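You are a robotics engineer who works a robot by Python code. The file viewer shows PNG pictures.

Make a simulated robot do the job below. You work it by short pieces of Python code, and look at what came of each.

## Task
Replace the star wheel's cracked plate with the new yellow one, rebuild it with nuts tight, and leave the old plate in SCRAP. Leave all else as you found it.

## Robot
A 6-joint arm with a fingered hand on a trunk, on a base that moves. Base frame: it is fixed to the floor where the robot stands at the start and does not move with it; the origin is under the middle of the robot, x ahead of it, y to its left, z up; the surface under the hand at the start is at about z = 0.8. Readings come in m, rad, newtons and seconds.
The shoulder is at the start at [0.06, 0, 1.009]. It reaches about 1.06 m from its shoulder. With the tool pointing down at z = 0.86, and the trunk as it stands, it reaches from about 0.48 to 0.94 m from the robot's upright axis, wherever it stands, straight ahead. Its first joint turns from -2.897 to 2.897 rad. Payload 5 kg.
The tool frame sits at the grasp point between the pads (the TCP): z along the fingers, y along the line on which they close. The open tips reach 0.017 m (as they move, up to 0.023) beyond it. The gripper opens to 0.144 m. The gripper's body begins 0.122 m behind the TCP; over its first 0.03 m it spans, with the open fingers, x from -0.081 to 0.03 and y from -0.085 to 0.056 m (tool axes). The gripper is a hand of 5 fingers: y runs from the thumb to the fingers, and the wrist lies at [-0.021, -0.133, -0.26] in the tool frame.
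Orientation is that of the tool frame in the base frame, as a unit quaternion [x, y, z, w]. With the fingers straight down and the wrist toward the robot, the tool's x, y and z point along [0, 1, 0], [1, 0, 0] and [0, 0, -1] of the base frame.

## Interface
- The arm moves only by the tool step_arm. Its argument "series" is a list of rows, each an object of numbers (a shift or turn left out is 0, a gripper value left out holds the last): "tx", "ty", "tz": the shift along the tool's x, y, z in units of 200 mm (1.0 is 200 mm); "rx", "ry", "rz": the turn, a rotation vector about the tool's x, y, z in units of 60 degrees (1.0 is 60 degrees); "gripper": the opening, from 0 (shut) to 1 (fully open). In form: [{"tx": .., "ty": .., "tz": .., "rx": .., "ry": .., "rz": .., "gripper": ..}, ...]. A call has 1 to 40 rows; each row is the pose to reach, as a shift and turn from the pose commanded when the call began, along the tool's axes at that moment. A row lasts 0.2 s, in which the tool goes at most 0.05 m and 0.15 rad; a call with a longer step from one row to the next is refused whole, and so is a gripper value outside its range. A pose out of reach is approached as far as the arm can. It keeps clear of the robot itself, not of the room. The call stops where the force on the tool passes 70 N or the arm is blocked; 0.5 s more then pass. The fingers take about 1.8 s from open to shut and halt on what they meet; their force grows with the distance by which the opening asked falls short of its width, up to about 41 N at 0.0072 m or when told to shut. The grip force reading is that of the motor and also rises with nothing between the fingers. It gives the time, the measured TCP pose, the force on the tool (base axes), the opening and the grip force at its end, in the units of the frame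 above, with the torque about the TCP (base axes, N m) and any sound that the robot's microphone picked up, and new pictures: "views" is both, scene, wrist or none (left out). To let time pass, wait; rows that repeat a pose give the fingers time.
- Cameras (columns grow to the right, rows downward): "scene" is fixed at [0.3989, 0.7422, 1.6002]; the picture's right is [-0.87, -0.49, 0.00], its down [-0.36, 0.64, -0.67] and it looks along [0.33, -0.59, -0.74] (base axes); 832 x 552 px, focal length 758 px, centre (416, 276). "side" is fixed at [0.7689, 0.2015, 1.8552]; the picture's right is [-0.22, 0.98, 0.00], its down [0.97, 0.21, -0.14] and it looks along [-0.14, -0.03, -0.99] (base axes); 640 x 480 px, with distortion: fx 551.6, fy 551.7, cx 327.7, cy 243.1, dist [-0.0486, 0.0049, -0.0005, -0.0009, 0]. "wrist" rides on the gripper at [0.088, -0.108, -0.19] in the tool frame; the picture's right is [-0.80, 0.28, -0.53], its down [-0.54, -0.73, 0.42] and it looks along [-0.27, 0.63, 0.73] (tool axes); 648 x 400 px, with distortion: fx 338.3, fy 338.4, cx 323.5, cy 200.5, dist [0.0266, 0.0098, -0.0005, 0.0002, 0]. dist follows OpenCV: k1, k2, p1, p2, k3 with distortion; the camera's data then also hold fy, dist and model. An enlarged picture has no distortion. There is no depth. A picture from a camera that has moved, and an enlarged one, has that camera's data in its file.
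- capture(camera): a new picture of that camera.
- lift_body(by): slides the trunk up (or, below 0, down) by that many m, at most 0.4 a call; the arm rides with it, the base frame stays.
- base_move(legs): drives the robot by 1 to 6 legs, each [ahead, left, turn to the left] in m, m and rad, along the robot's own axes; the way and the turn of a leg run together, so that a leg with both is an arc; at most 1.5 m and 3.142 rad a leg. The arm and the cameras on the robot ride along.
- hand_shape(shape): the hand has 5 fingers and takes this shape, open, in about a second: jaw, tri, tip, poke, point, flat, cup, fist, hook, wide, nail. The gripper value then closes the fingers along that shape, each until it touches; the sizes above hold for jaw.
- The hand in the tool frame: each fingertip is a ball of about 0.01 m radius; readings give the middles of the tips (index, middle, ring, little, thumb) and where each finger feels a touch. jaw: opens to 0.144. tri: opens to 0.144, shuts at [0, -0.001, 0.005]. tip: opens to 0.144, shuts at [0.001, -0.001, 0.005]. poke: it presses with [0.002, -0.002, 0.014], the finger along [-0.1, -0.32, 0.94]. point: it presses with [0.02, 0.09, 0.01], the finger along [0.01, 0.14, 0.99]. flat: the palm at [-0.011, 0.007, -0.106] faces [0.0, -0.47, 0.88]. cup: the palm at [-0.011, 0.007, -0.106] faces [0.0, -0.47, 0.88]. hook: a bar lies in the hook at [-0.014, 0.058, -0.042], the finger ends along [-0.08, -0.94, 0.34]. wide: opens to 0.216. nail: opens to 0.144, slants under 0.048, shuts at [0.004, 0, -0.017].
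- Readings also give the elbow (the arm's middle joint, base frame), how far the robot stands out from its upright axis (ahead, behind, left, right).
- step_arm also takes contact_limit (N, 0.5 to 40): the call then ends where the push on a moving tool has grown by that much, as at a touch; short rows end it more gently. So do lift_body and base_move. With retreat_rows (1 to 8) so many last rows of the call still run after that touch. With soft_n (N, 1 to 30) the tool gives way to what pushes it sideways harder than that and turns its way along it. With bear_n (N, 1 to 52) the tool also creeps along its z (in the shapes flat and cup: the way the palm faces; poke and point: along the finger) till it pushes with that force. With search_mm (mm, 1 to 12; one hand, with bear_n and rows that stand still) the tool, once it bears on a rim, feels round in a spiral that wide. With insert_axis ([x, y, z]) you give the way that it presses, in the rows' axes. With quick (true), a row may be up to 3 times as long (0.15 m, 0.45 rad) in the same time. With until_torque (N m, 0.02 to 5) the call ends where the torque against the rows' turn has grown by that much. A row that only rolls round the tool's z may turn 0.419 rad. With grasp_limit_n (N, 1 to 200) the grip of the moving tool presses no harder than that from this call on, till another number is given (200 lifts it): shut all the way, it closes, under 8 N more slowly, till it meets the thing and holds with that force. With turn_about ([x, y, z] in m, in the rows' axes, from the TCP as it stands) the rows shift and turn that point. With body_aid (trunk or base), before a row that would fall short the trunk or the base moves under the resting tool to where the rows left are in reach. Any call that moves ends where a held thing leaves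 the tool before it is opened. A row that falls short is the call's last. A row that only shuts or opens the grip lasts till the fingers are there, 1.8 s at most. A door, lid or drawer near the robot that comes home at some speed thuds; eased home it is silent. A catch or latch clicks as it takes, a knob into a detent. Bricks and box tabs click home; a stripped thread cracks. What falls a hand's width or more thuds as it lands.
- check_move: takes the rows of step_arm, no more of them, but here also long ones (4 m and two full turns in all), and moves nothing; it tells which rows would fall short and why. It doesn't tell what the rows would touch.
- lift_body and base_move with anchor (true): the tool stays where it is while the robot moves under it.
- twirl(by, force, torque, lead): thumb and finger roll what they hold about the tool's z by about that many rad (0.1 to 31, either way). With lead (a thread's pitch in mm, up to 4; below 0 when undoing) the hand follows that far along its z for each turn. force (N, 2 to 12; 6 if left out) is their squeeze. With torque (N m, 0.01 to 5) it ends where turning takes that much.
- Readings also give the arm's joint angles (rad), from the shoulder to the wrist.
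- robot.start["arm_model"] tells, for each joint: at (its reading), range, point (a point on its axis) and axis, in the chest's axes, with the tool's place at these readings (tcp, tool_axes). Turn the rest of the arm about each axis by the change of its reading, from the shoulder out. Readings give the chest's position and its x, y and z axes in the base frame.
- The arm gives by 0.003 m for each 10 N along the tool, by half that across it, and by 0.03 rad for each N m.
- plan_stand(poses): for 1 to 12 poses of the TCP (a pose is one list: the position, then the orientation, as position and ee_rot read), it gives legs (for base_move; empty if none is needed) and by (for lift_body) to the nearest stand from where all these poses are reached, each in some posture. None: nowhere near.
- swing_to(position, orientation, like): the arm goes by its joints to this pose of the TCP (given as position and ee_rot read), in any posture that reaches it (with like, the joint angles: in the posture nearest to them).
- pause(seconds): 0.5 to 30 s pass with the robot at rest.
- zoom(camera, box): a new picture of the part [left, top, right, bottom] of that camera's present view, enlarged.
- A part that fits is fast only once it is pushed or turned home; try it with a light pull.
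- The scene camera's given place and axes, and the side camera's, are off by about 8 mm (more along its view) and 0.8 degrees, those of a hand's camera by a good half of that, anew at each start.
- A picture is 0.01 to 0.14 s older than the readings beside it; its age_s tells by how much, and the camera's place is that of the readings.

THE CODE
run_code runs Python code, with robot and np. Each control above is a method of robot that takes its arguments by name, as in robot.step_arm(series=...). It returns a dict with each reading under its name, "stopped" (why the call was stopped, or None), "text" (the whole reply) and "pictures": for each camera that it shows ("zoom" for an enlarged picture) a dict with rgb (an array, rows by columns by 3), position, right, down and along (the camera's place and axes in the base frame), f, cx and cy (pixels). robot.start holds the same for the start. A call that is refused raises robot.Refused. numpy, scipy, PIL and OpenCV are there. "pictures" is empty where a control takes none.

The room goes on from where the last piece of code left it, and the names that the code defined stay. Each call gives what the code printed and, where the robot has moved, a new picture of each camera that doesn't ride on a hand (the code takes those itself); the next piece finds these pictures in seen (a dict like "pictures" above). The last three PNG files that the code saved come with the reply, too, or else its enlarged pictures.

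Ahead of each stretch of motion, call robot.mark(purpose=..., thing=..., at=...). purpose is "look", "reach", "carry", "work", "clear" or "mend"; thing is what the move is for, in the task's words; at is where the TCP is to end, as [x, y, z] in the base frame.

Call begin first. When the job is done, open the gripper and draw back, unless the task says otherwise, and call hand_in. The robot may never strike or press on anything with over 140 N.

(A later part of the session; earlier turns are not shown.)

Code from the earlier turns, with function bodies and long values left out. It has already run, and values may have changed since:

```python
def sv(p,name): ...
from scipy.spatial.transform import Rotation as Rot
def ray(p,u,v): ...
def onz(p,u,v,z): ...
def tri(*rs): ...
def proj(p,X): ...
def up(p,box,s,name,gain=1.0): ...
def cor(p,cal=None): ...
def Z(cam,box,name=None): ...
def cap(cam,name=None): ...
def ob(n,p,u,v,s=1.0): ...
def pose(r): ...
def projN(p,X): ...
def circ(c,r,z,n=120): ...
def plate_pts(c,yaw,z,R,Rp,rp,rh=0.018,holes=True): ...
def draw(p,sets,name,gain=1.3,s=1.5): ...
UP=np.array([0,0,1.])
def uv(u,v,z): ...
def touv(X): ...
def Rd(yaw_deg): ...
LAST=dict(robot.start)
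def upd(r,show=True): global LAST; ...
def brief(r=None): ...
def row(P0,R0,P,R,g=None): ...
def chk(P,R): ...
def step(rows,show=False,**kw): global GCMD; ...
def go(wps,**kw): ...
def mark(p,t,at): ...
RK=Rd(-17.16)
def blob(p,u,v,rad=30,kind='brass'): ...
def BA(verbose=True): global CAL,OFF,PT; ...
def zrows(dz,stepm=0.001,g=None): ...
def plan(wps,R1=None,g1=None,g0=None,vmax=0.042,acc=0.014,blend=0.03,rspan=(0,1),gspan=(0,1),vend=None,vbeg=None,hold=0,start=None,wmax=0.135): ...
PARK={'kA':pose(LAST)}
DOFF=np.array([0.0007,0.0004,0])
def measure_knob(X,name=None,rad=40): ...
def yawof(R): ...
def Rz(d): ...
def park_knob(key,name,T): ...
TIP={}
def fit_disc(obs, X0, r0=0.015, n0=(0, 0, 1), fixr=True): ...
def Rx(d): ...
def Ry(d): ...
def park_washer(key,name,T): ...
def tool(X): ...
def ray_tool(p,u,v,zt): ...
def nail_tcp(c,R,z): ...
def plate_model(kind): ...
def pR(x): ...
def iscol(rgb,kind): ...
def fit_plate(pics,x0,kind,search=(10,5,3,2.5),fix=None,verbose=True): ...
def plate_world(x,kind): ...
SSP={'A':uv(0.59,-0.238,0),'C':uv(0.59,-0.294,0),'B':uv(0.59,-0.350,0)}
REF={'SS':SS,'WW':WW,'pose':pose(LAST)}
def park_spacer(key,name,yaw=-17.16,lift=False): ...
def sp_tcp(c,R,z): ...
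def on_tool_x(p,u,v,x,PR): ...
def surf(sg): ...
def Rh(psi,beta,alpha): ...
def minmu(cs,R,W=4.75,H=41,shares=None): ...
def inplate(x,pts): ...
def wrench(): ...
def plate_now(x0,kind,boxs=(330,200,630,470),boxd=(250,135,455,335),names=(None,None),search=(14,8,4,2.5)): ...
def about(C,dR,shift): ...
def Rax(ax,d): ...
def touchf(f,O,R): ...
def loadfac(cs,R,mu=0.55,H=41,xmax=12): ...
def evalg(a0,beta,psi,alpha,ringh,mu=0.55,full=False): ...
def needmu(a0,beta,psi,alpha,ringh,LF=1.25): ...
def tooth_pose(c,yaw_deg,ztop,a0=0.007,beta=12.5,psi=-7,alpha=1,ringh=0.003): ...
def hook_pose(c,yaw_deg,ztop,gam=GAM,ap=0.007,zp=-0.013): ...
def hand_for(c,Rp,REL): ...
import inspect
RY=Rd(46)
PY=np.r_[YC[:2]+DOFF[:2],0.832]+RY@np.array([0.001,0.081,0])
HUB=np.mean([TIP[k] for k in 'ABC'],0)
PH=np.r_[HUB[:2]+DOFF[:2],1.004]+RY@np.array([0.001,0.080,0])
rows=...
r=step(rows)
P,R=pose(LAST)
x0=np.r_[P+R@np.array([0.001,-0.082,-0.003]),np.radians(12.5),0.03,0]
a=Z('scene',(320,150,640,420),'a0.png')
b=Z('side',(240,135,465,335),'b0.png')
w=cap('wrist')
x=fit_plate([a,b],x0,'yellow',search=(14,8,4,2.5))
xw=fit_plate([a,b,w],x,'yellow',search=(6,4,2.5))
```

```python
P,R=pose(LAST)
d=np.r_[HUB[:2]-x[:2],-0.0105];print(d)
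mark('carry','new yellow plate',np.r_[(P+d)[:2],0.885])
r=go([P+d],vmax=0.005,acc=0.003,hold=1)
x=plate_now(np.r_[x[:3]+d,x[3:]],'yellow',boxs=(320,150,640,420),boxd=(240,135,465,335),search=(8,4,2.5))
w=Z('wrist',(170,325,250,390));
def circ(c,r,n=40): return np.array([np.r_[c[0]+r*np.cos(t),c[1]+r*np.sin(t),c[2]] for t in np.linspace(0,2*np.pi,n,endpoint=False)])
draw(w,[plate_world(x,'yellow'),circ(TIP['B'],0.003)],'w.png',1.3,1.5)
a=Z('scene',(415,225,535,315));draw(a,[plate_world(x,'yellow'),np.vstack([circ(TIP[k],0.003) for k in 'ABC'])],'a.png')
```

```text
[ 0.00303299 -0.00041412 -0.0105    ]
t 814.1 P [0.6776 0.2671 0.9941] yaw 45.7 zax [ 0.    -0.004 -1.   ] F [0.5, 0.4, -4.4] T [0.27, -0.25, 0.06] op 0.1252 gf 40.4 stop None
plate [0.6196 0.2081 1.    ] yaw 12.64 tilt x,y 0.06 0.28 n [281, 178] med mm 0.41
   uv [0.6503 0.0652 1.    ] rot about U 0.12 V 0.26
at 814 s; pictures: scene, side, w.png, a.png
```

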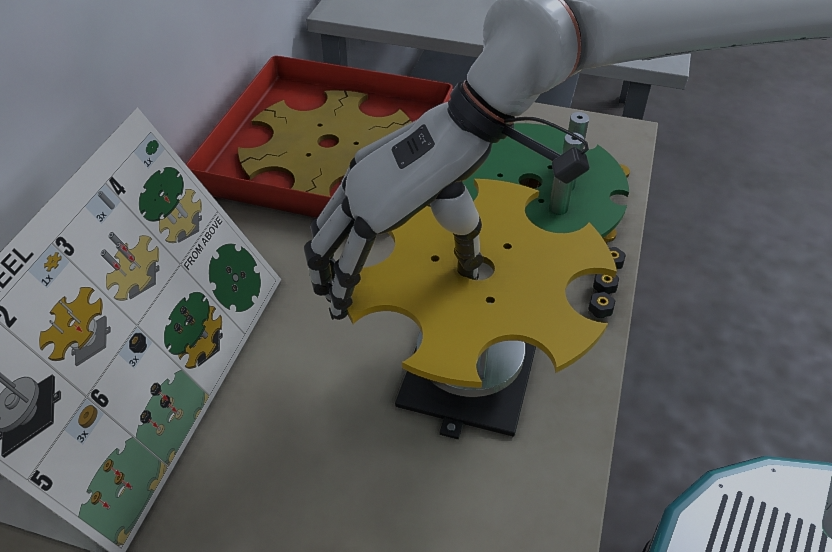

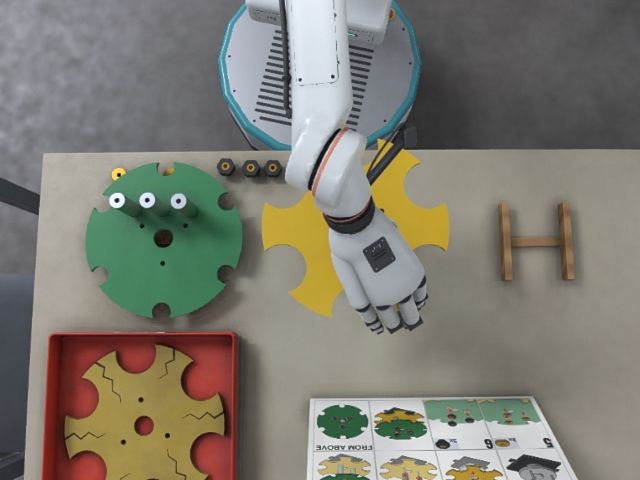

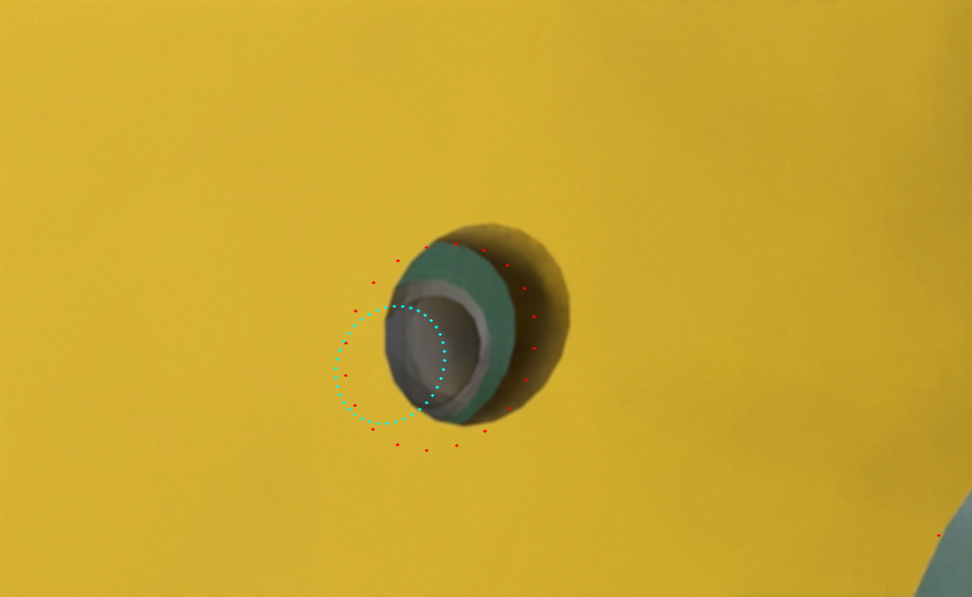

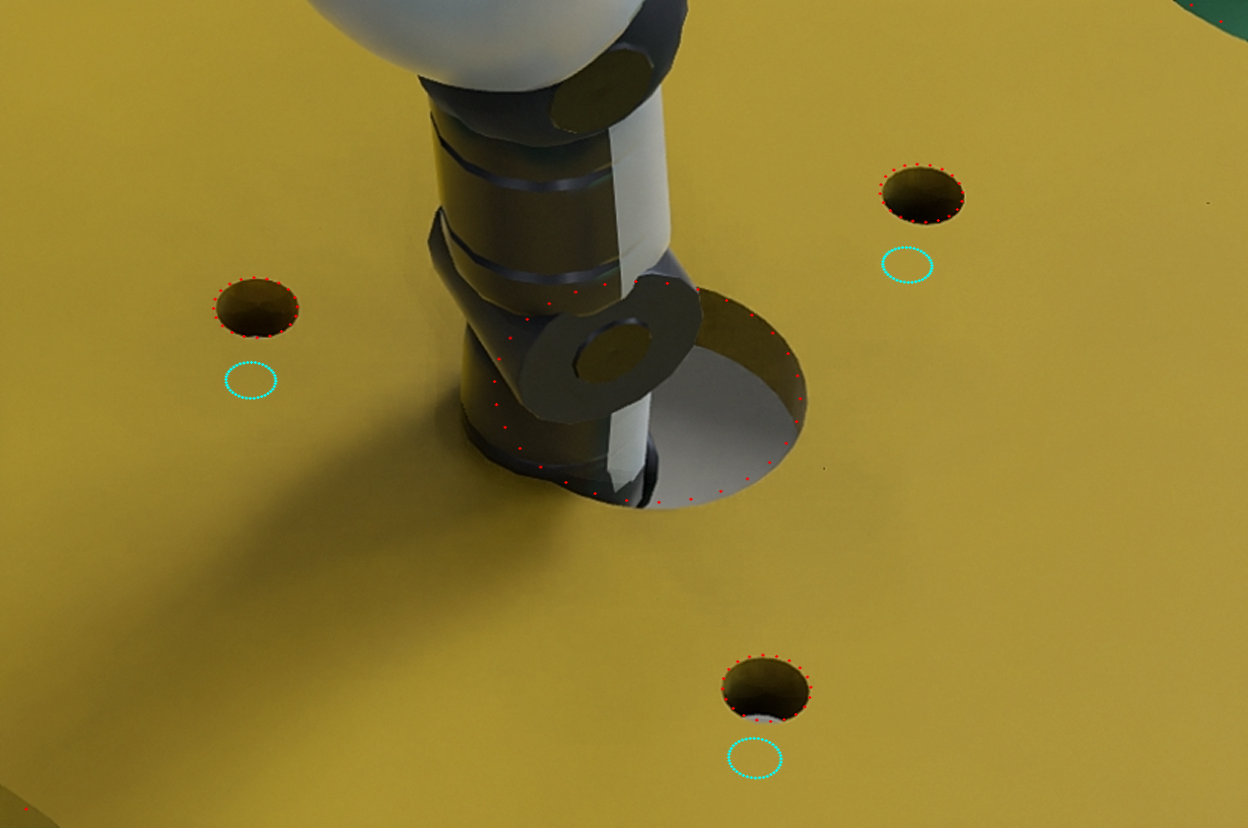

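```python
P,R=pose(LAST)
mark('carry','new yellow plate',np.r_[P[:2],0.888])
r=go([P+[0.0003,0,-0.03]],vmax=0.005,acc=0.003,vbeg=(0.009,0.002),contact_limit=5)
print(r['text'])
a=Z('scene',(320,150,640,420),'a.png');w=cap('wrist','w.png')
```

```text
t 815.7 P [0.6775 0.2663 0.9904] yaw 45.8 zax [-0.009 -0.011 -1.   ] F [1.5, -0.3, -4.7] T [0.18, -0.17, 0.01] op 0.1261 gf 41.7 stop stopped in row 5: the force on the tool changed by as much as was asked; the commanded pose now lies on the row's line, as far along as the tool got
clock: 815.7
position: [0.6775, 0.2663, 0.9904]
ee_rot: [0.376, 0.927, -0.007, -0.002]
ft_force: [1.5, -0.3, -4.7]
wrist_torque: [0.18, -0.17, 0.01]
opening: 0.1261
grip_force: 41.7
shape: jaw
fingertips: [[0.0092, 0.0749, 0.0055], [-0.016, 0.0756, 0.0063], [-0.0388, 0.0701, 0.0013], [-0.0608, 0.0706, -0.0217], [-0.0001, -0.0687, 0.0044]]
touch: [[0.0091, 0.068, -0.0028], [-0.0139, 0.068, 0.0061], [-0.0373, 0.063, 0.0011], -, [0.0011, -0.0619, -0.0003]]
joint angles: [-0.284, 0.347, 0.0, 1.501, 0.192, 0.897, -0.981]
elbow: [0.2104, 0.0435, 1.3292]
joints allow a turn about the tool's z of: [2.269, -1.222]
trunk travel left (down, up): [-0.418, 0.172]
robot x, y, heading: [-0.0038, 0.0039, 0.002]
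stands out: [0.785, 0.319, 0.343, 0.319]
chest position: [0.0009, 0.0007, 1.009]
chest axes: [[1.0, 0.0, -0.0014], [0.0, 1.0, -0.001], [0.0014, 0.001, 1.0]]
stopped in row 5: the force on the tool changed by as much as was asked; the commanded pose now lies on the row's line, as far along as the tool got
at 816 s; pictures: scene, side, a.png, w.png
```

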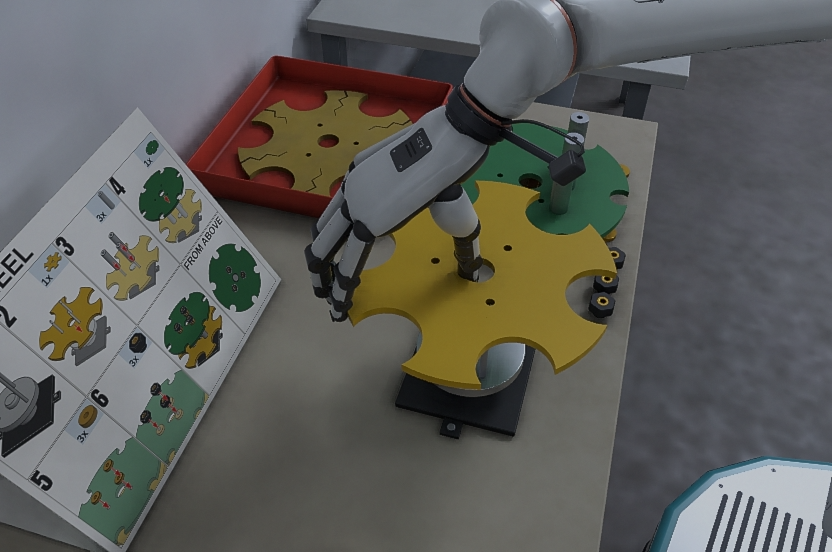

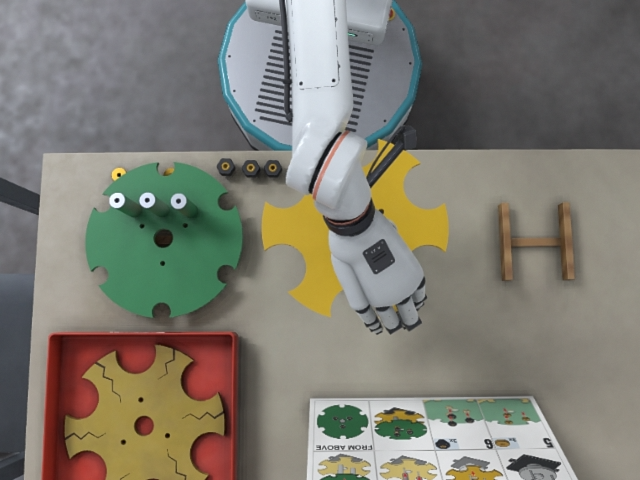

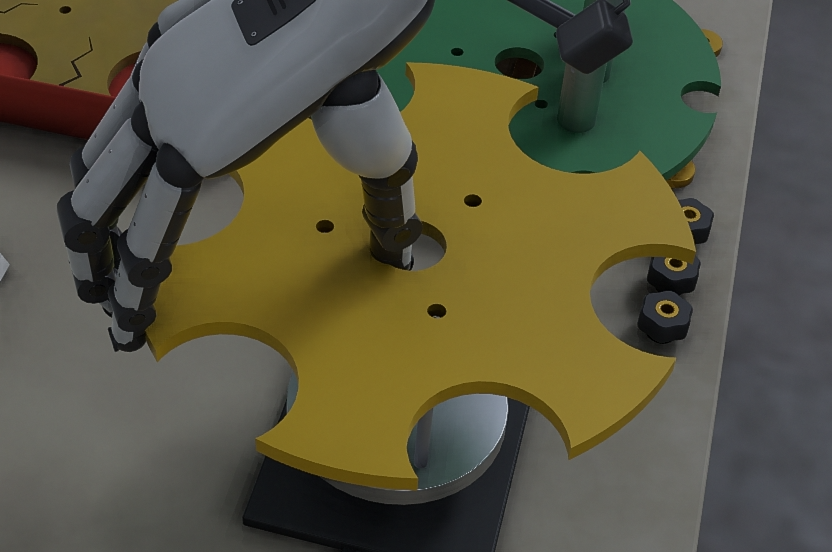

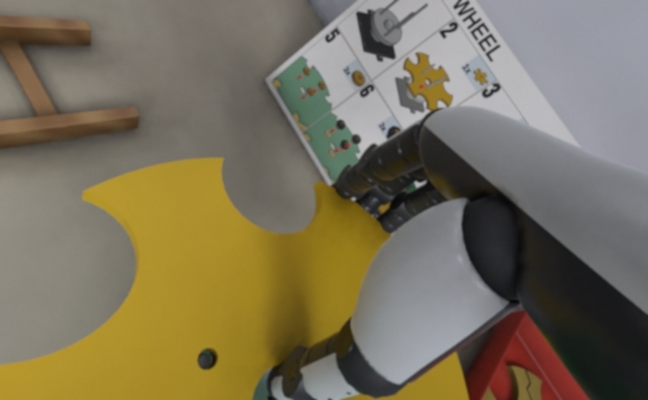

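```python
x=plate_now(np.r_[x[:2],0.997,x[3:]],'yellow',boxs=(320,150,640,420),boxd=(240,135,465,335),search=(8,4,2.5))
w=Z('wrist',(170,325,250,390));
draw(w,[plate_world(x,'yellow'),circ(TIP['B'],0.003)],'w.png',1.3,1.5)
a=Z('scene',(415,225,535,315));draw(a,[plate_world(x,'yellow'),np.vstack([circ(TIP[k],0.003) for k in 'ABC'])],'a.png',1.6)
b=Z('side',(320,180,420,255));draw(b,[plate_world(x,'yellow'),np.vstack([circ(TIP[k],0.003) for k in 'ABC'])],'b.png',1.0)
for k,ang in (('C',0),('B',120),('A',240)):
    h=x[:3]+pR(x)@np.array([0.048*np.cos(np.radians(ang)),0.048*np.sin(np.radians(ang)),-0.01]);print(k,((h-TIP[k])*1000).round(1))
```

```text
plate [0.6194 0.2077 0.9964] yaw 12.28 tilt x,y -0.45 0.87 n [289, 182] med mm 0.42
   uv [0.6501 0.0649 0.9964] rot about U -0.25 V 0.95
C [-0.6 -0.9 -1.6]
B [-0.8  0.1 -0.6]
A [-1.2 -0.6 -0.6]
at 816 s; pictures: w.png, a.png, b.png
```

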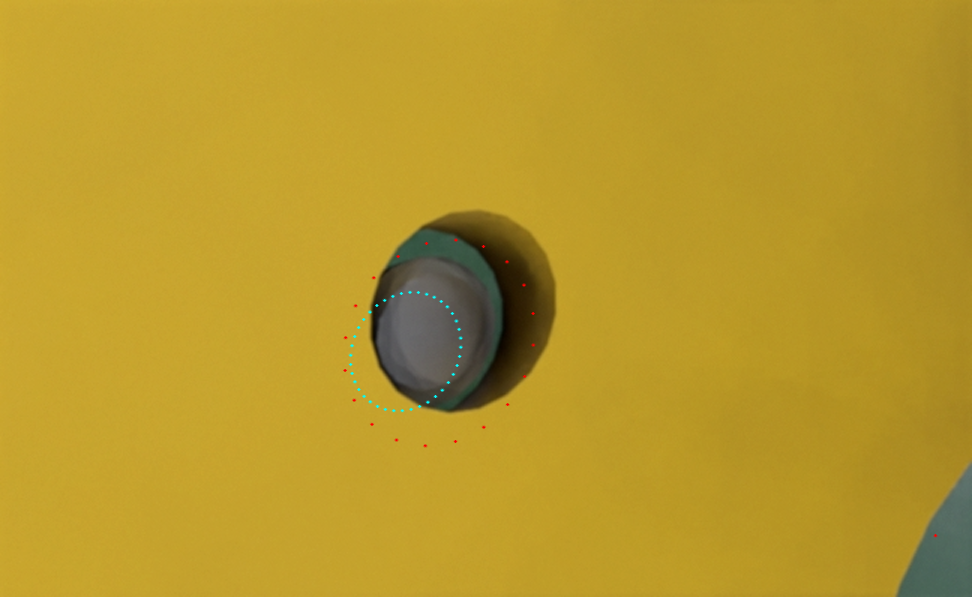

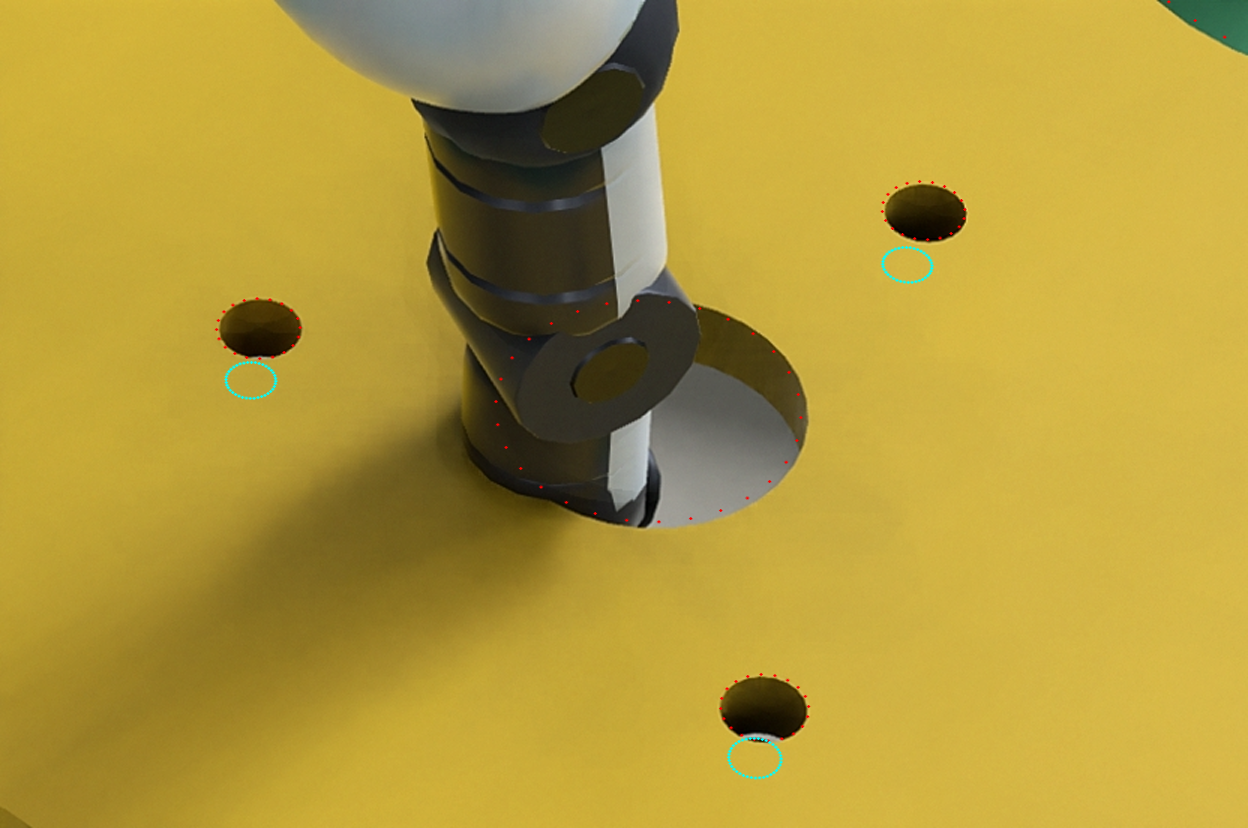

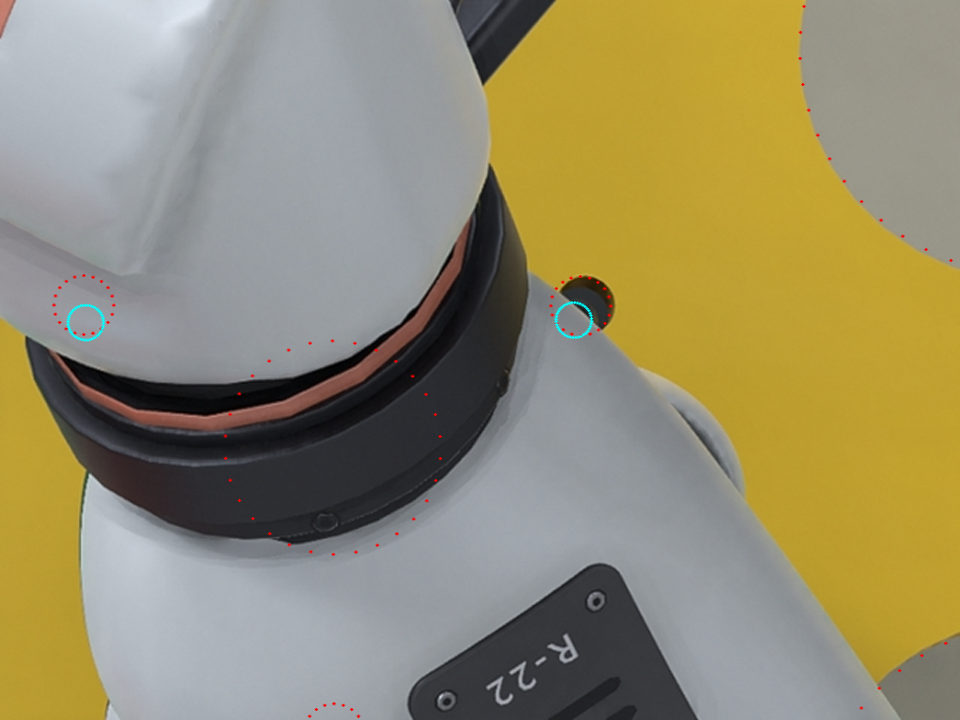

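```python
P,R=pose(LAST)
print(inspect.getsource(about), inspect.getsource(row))
C=x[:3]
dR=Rot.from_euler('z',0.4,degrees=True).as_matrix()
P1=C+dR@(P-C)+np.array([0.0011,0.0005,0]);R1=dR@R
mark('carry','new yellow plate',np.r_[P1[:2],0.888])
rows=[row(P,R,P1,R1)]*2+[row(P,R,P1-UP*dz,R1) for dz in (0.001,0.002,0.0035,0.005,0.007,0.01,0.014,0.018,0.022)]
r=step(rows,contact_limit=6,show=True)
a=Z('scene',(320,150,640,420),'a.png');w=cap('wrist','w.png')
```

```text
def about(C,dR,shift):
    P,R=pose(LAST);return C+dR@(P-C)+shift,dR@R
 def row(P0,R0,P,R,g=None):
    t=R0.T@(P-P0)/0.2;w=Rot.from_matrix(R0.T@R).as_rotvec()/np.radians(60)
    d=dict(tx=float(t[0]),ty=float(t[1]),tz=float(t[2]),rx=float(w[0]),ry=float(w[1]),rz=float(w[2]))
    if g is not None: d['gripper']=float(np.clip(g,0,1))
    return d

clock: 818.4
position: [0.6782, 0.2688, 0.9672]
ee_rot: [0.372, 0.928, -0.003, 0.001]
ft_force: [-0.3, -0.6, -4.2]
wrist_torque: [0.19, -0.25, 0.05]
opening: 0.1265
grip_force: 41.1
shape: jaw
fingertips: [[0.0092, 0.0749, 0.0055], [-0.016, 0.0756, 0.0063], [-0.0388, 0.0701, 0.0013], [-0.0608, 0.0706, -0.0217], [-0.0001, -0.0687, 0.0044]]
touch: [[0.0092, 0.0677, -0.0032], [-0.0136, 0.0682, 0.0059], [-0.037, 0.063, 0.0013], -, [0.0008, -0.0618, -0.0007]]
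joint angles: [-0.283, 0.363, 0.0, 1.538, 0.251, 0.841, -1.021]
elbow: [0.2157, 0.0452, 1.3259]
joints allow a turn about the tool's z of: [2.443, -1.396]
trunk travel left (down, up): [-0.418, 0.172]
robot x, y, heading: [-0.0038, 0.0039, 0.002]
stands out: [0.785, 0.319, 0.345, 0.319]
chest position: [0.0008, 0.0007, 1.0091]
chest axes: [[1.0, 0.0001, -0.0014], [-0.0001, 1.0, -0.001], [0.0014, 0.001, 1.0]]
at 818 s; pictures: scene, side, a.png, w.png
```

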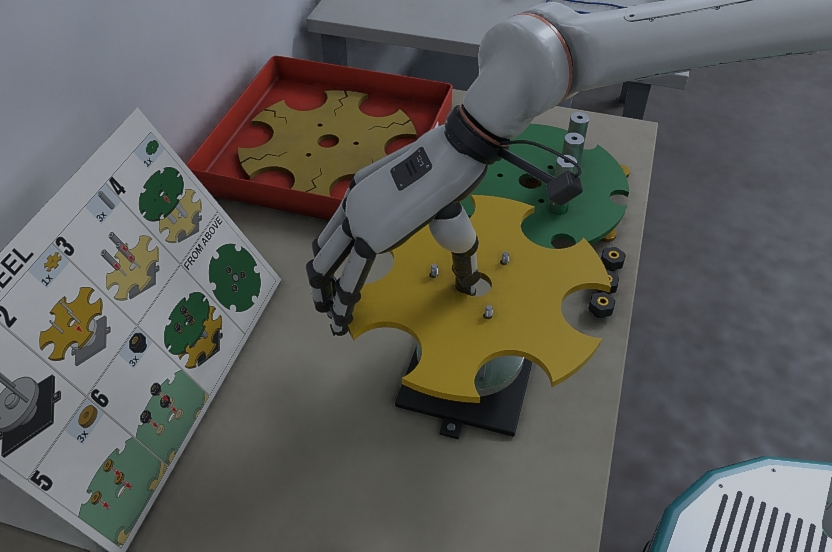

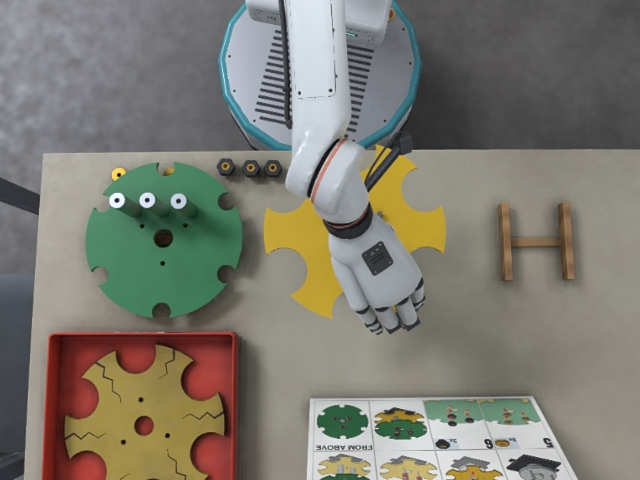

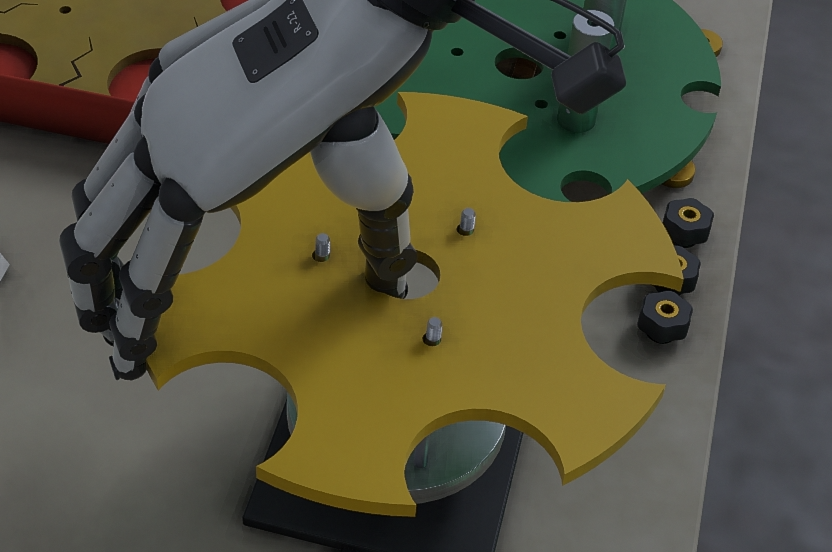

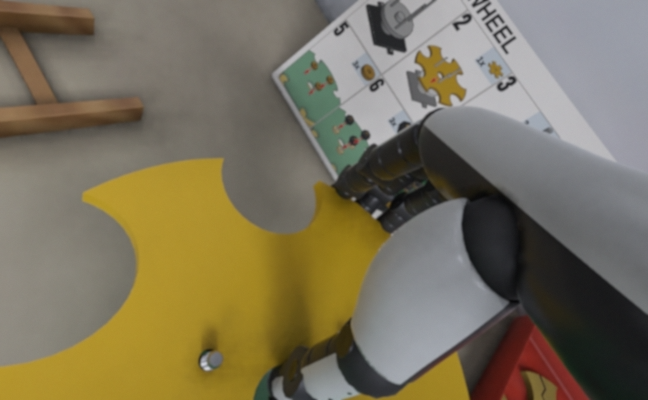

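```python
P,R=pose(LAST)
mark('carry','new yellow plate',np.r_[P[:2],0.888])
r=go([np.r_[P[:2]+[-0.0002,-0.0004],0.888]],vmax=0.005,acc=0.003,vend=(0.006,0.002),contact_limit=6,show=True)
a=Z('scene',(320,150,640,440),'a.png');w=cap('wrist','w.png')
```

```text
clock: 822.4
position: [0.6778, 0.2688, 0.89]
ee_rot: [0.372, 0.928, -0.002, 0.0]
ft_force: [0.9, -1.0, -4.5]
wrist_torque: [0.25, -0.25, -0.03]
opening: 0.1265
grip_force: 40.7
shape: jaw
fingertips: [[0.0092, 0.0749, 0.0055], [-0.016, 0.0756, 0.0063], [-0.0388, 0.071, 0.0019], [-0.0608, 0.0706, -0.0217], [-0.0001, -0.0687, 0.0044]]
touch: [[0.0095, 0.0677, -0.0027], [-0.014, 0.0684, 0.0059], [-0.0366, 0.0632, 0.0008], -, [-0.0003, -0.0619, 0.0]]
joint angles: [-0.283, 0.433, 0.0, 1.639, 0.412, 0.668, -1.114]
elbow: [0.2338, 0.0489, 1.3133]
joints allow a turn about the tool's z of: [0.175, -1.571]
trunk travel left (down, up): [-0.418, 0.172]
robot x, y, heading: [-0.0038, 0.0039, 0.002]
stands out: [0.785, 0.319, 0.345, 0.319]
chest position: [0.0009, 0.0008, 1.0091]
chest axes: [[1.0, 0.0, -0.0015], [0.0, 1.0, -0.0011], [0.0015, 0.0011, 1.0]]
at 822 s; pictures: scene, side, a.png, w.png
```

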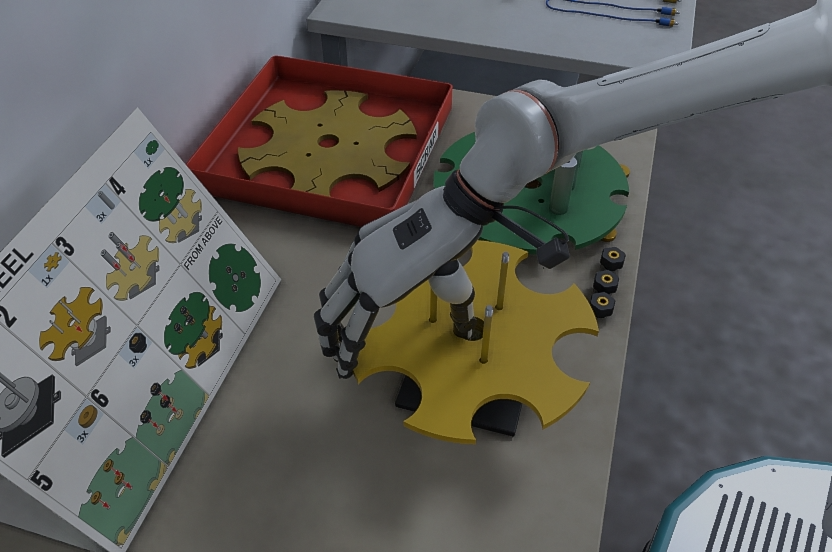

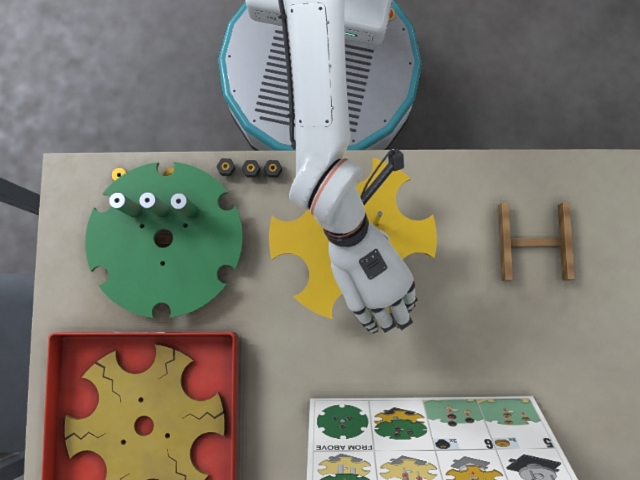

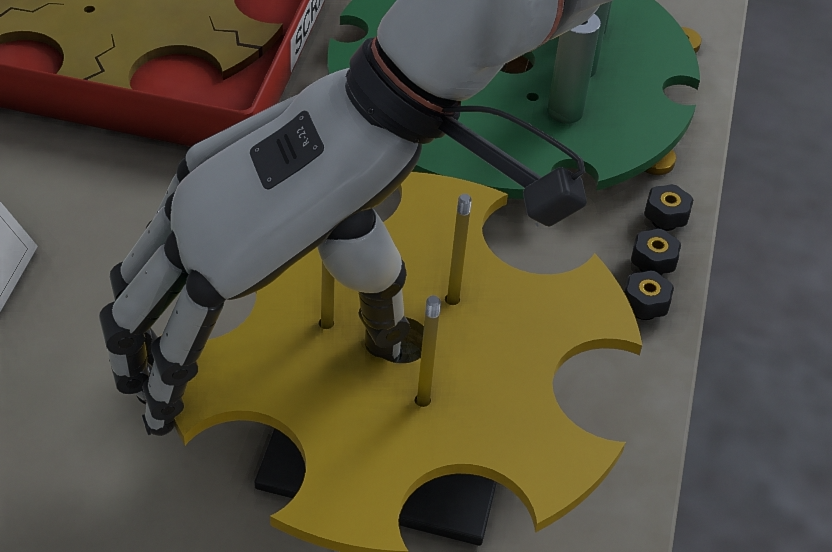

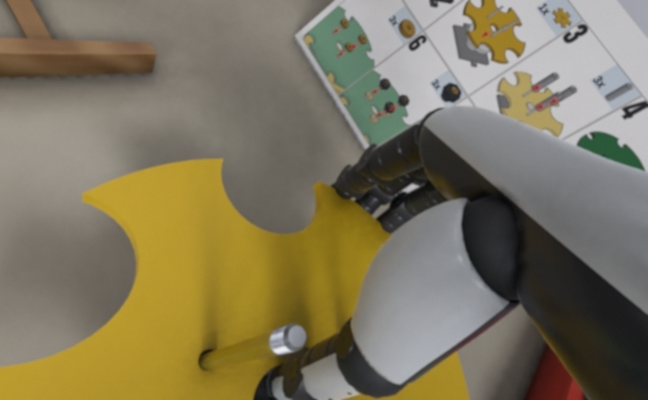

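```python
P,R=pose(LAST)
mark('carry','new yellow plate',P-UP*0.004)
r=step(zrows(-0.004,0.001),contact_limit=3)
mark('clear','new yellow plate',pose(LAST)[0])
r=step([{'gripper':0.0}]*3,grasp_limit_n=5,show=True)
r=step([{'gripper':0.90},{'gripper':0.93},{'gripper':0.96},{'gripper':1.0},{'gripper':1.0}],show=True)
a=Z('scene',(320,180,640,470),'a.png');w=cap('wrist','w.png')
```

```text
t 823.9 P [0.6779 0.2695 0.8872] yaw 46.3 zax [-0.001 -0.004 -1.   ] F [0.5, -0.2, -4.4] T [0.27, -0.25, 0.0] op 0.1265 gf 41.2 stop stopped in row 4: the force on the tool changed by as much as was asked; the commanded pose now lies on the row's line, as far along as the tool got
clock: 825.0
position: [0.6783, 0.2681, 0.8884]
ee_rot: [0.372, 0.928, -0.005, -0.001]
ft_force: [2.0, 2.4, 0.4]
mean force: [0.23, 0.19, -3.37]
wrist_torque: [-0.12, 0.14, 0.01]
opening: 0.1231
grip_force: 6.0
shape: jaw
fingertips: [[0.0081, 0.0744, 0.0053], [-0.0152, 0.0737, 0.0061], [-0.039, 0.07, -0.0007], [-0.0608, 0.0706, -0.0217], [0.0002, -0.0664, 0.0056]]
touch: [[0.0068, 0.0652, 0.0059], [-0.0149, 0.0663, 0.006], -, -, [-0.0012, -0.0637, 0.0137]]
joint angles: [-0.283, 0.436, 0.0, 1.632, 0.4, 0.674, -1.105]
elbow: [0.2366, 0.0499, 1.3132]
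joints allow a turn about the tool's z of: [0.175, -1.571]
trunk travel left (down, up): [-0.418, 0.172]
robot x, y, heading: [-0.0038, 0.0039, 0.002]
stands out: [0.785, 0.319, 0.344, 0.319]
chest position: [0.0009, 0.0008, 1.0092]
chest axes: [[1.0, 0.0, -0.0014], [0.0, 1.0, -0.0011], [0.0014, 0.0011, 1.0]]
clock: 832.2
position: [0.6784, 0.268, 0.8882]
ee_rot: [0.372, 0.928, -0.006, -0.001]
ft_force: [0.0, -0.3, -0.6]
mean force: [0.01, -0.03, 0.11]
wrist_torque: [-0.01, 0.02, 0.0]
opening: 0.1378
grip_force: 0.0
shape: jaw
fingertips: [[0.0075, 0.0781, 0.0063], [-0.0154, 0.0826, 0.0058], [-0.039, 0.0833, -0.0001], [-0.0611, 0.0803, -0.0275], [-0.0003, -0.0831, 0.0036]]
joint angles: [-0.284, 0.438, 0.0, 1.628, 0.393, 0.675, -1.1]
elbow: [0.2365, 0.0507, 1.3122]
joints allow a turn about the tool's z of: [0.175, -1.571]
trunk travel left (down, up): [-0.418, 0.172]
robot x, y, heading: [-0.0038, 0.0039, 0.002]
stands out: [0.793, 0.319, 0.346, 0.319]
chest position: [0.0007, 0.0007, 1.0091]
chest axes: [[1.0, 0.0, -0.0013], [0.0, 1.0, -0.001], [0.0013, 0.001, 1.0]]
at 834 s; pictures: scene, side, a.png, w.png
```

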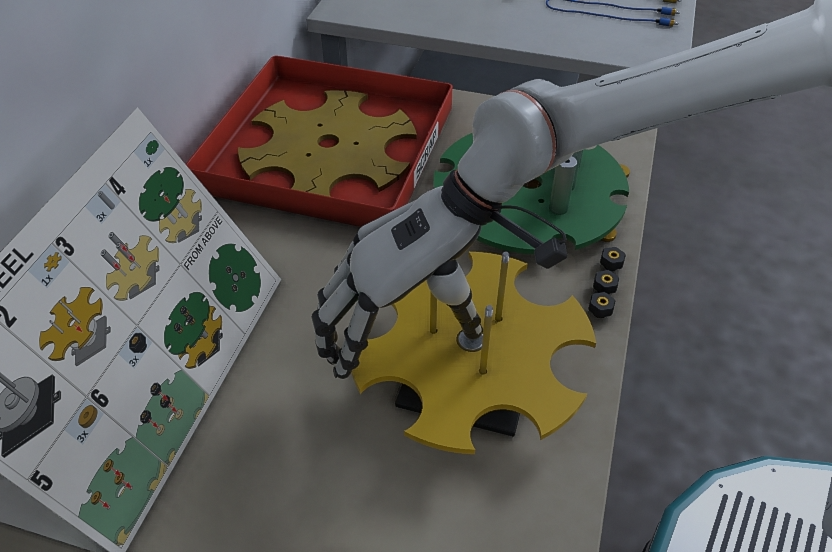

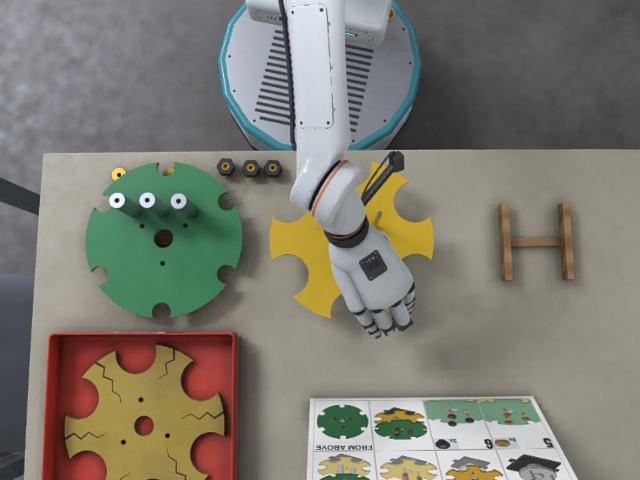

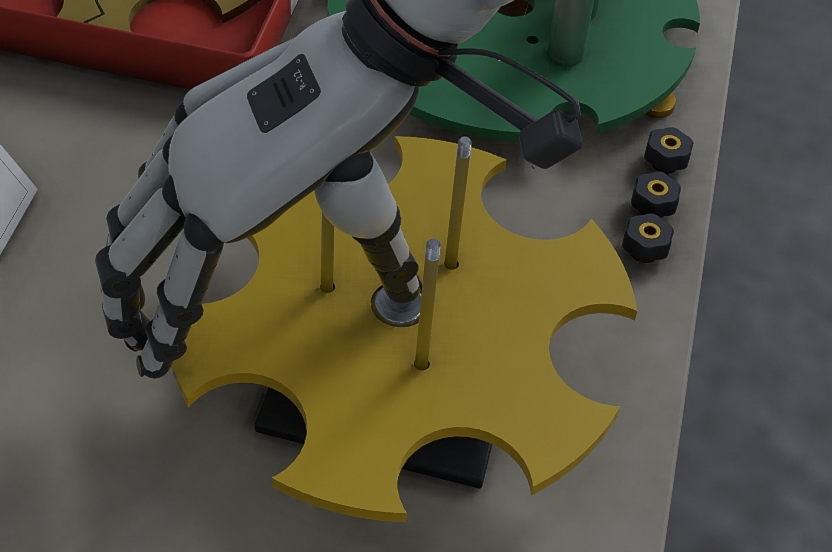

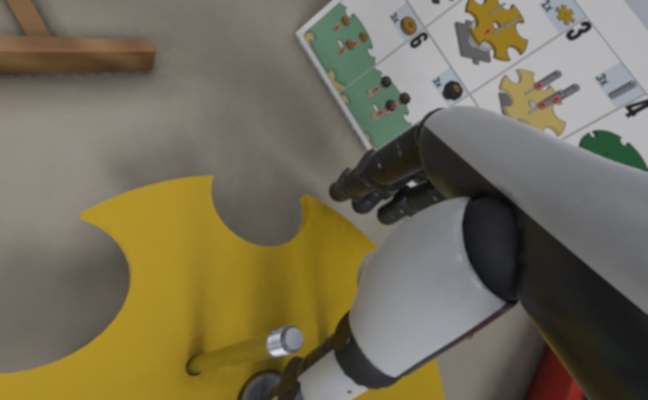

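```python
x=plate_now(np.r_[HUB[:2],0.8715,np.radians(12.8),0,0],'yellow',boxs=(320,200,640,470),search=(8,4,2.5))
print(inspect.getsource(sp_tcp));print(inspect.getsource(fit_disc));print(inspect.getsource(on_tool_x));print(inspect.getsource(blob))
print(SSP)
for k in PARK: print(k, PARK[k][0] if isinstance(PARK[k],tuple) else PARK[k], yawof(PARK[k][1]) if isinstance(PARK[k],tuple) else '')
print(type(REF), REF.keys() if hasattr(REF,'keys') else len(REF))
a=Z('scene',(520,100,640,225),'a.png');b=Z('side',(95,170,215,260),'b.png')
```

```text
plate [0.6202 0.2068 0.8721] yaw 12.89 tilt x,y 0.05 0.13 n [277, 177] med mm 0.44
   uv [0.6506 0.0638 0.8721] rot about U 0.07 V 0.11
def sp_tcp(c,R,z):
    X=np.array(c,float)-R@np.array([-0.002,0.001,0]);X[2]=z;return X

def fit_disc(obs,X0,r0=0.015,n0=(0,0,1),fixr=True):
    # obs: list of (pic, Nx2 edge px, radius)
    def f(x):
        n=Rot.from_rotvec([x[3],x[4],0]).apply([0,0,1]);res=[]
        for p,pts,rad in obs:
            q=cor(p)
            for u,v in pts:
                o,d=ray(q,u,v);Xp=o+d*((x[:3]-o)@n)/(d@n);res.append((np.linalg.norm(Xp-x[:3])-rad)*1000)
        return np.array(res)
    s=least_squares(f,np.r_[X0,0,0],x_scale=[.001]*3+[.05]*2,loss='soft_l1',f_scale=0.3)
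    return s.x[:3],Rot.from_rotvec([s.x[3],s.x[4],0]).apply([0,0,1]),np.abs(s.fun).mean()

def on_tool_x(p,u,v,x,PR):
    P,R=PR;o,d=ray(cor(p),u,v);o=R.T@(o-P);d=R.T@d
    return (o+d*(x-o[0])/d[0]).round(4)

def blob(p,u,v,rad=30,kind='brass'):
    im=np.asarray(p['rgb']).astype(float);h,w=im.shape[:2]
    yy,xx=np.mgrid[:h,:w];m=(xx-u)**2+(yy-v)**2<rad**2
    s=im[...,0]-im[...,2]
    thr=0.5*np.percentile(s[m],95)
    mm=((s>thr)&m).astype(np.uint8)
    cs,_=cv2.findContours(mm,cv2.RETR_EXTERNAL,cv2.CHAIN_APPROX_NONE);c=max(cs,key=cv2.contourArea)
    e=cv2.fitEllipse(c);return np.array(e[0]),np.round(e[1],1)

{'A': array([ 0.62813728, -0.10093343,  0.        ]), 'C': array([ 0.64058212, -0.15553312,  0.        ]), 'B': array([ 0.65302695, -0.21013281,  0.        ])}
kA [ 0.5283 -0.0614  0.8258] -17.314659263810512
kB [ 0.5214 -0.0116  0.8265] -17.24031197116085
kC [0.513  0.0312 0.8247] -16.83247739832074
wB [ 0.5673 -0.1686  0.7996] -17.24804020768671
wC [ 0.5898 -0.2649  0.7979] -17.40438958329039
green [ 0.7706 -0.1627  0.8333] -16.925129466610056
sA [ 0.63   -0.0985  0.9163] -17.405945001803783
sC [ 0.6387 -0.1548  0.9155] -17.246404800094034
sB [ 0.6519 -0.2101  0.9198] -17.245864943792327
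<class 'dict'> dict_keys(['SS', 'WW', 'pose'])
at 838 s; pictures: a.png, b.png
```

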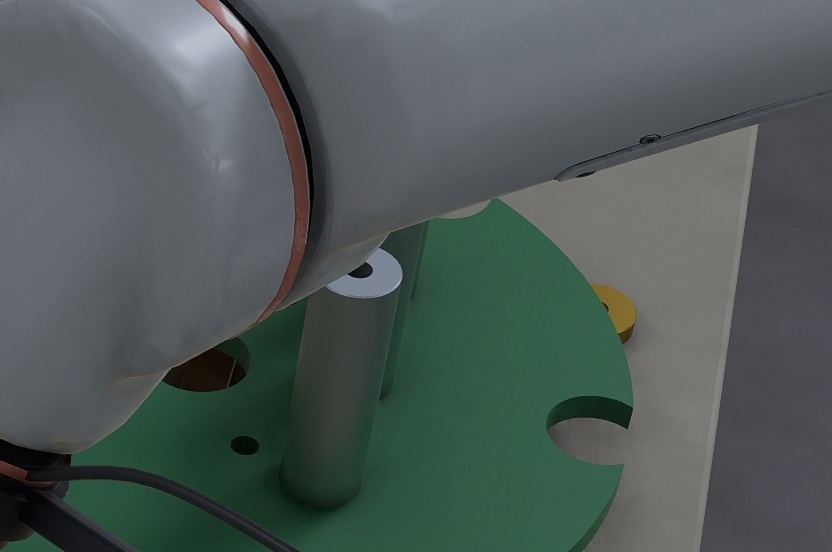

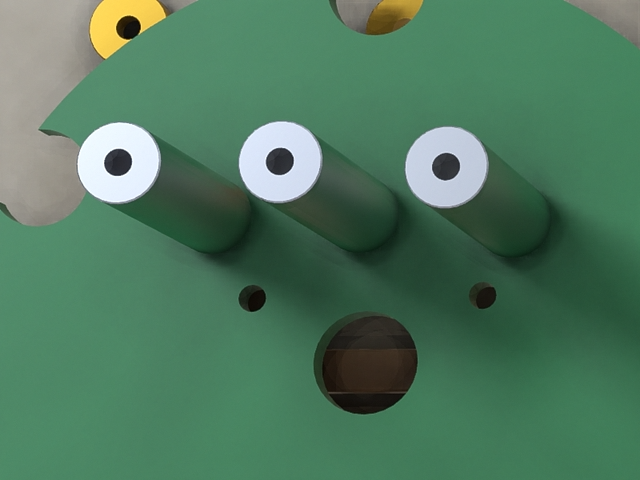

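```python
SPC={k:onz(cor(b),*uv_,0.9275) for k,uv_ in zip('BCA',[(119,162.5),(280.5,162),(446,167)])}
print(SPC)
P,R=pose(LAST)
T=sp_tcp(SPC['B']+np.r_[DOFF[:2],0],RK,0.9172);print(T)
mark('reach','spacer',T)
rows=plan([np.r_[P[:2],1.045],np.r_[T[:2],1.01],T+UP*0.008],R1=RK,g1=0.36,g0=1.0,vmax=0.045,blend=[0.035,0.06],rspan=(0.22,0.85),gspan=(0.25,0.8),vbeg=(0.02,0.02),vend=(0.02,0.01),hold=1)
print(len(rows),robot.check_move(series=rows)['text'])
r=step(rows,grasp_limit_n=15)
w=Z('wrist',(220,180,420,350),'w.png');a=Z('scene',(520,60,660,200),'a.png')
```

```text
{'B': array([ 0.65033222, -0.20701649,  0.9275    ]), 'C': array([ 0.63875156, -0.15483061,  0.9275    ]), 'A': array([ 0.62869029, -0.10090349,  0.9275    ])}
[ 0.65066681 -0.20441048  0.9172    ]
21 every row is in reach
fingertips at the last pose, as now bent (base frame): [[0.726, -0.22, 0.915], [0.723, -0.243, 0.914], [0.717, -0.266, 0.92], [0.707, -0.287, 0.947], [0.57, -0.18, 0.917]]
t 844.3 P [ 0.6483 -0.2052  0.9215] yaw -17.2 zax [ 0.008  0.003 -1.   ] F [-0.6, -0.3, 0.6] T [0.01, 0.0, 0.0] op 0.0523 gf 0.0 stop None
at 844 s; pictures: scene, side, w.png, a.png
```

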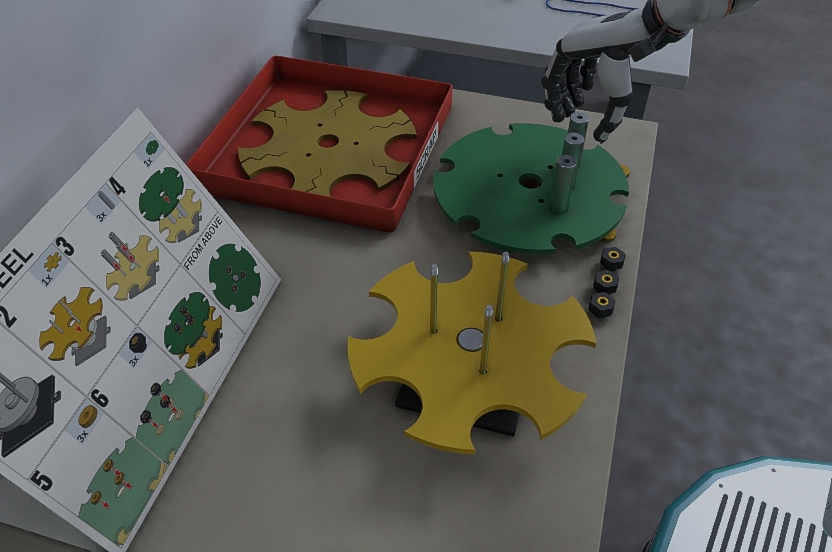

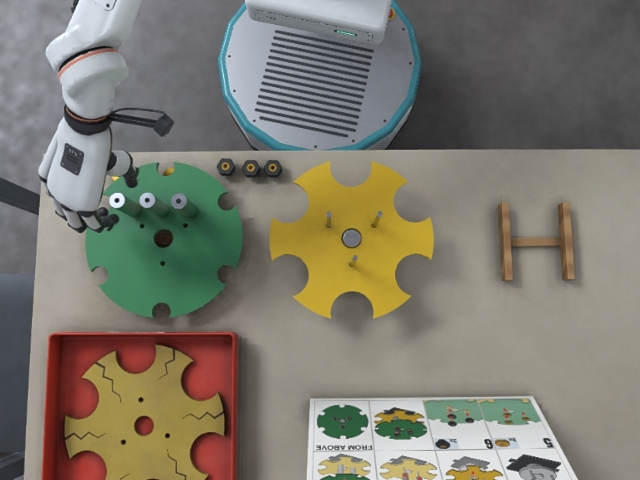

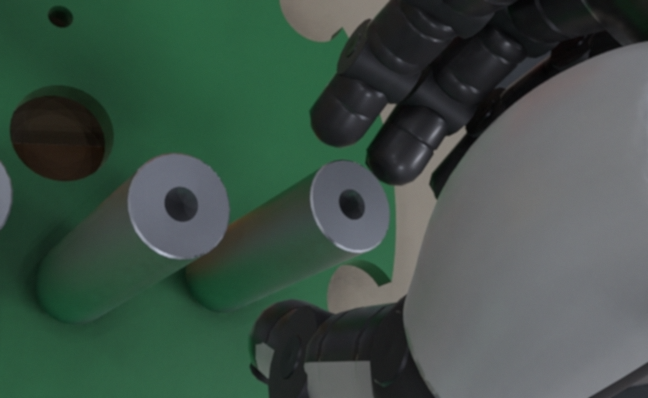

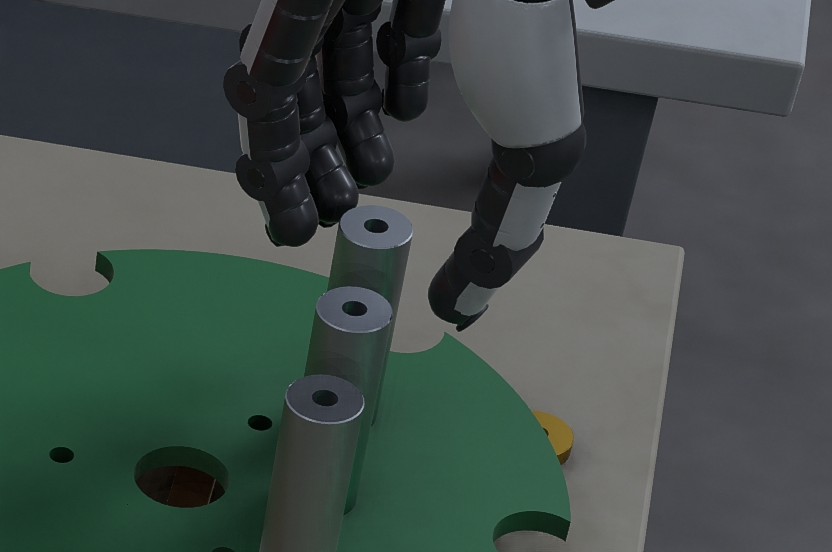

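```python
P,R=pose(LAST)
X,e=tri(ray(cor(w),351.5,204),ray(cor(a),376,226));print(X,np.round(e,4),tool(X))
print(ray_tool(w,351.5,204,P[2]-0.9262), tool(SPC['B']))
print(REF['pose'])
for k in ('SS','WW'):
    v=REF[k];print(k,type(v),v.keys() if hasattr(v,'keys') else len(v))
```

```text
[ 0.65074158 -0.20679554  0.92863675] [0.0008 0.0008] [-0.0008  0.0029 -0.0071]
[-0.00197535  0.00528614 -0.0047    ] [-0.0011  0.0025 -0.006 ]
(array([0.6081, 0.1654, 1.0817]), array([[ 0.29914079,  0.95420763,  0.00161184],
       [ 0.95420763, -0.29914279,  0.00118388],
       [ 0.00161184,  0.00118388, -0.999998  ]]))
SS <class 'dict'> dict_keys(['position', 'right', 'down', 'along', 'f', 'cx', 'cy', 'age_s', 'rgb', 'cam'])
WW <class 'dict'> dict_keys(['position', 'right', 'down', 'along', 'f', 'cx', 'cy', 'age_s', 'rgb', 'cam'])
at 844 s; pictures: none, as the robot has not moved
```

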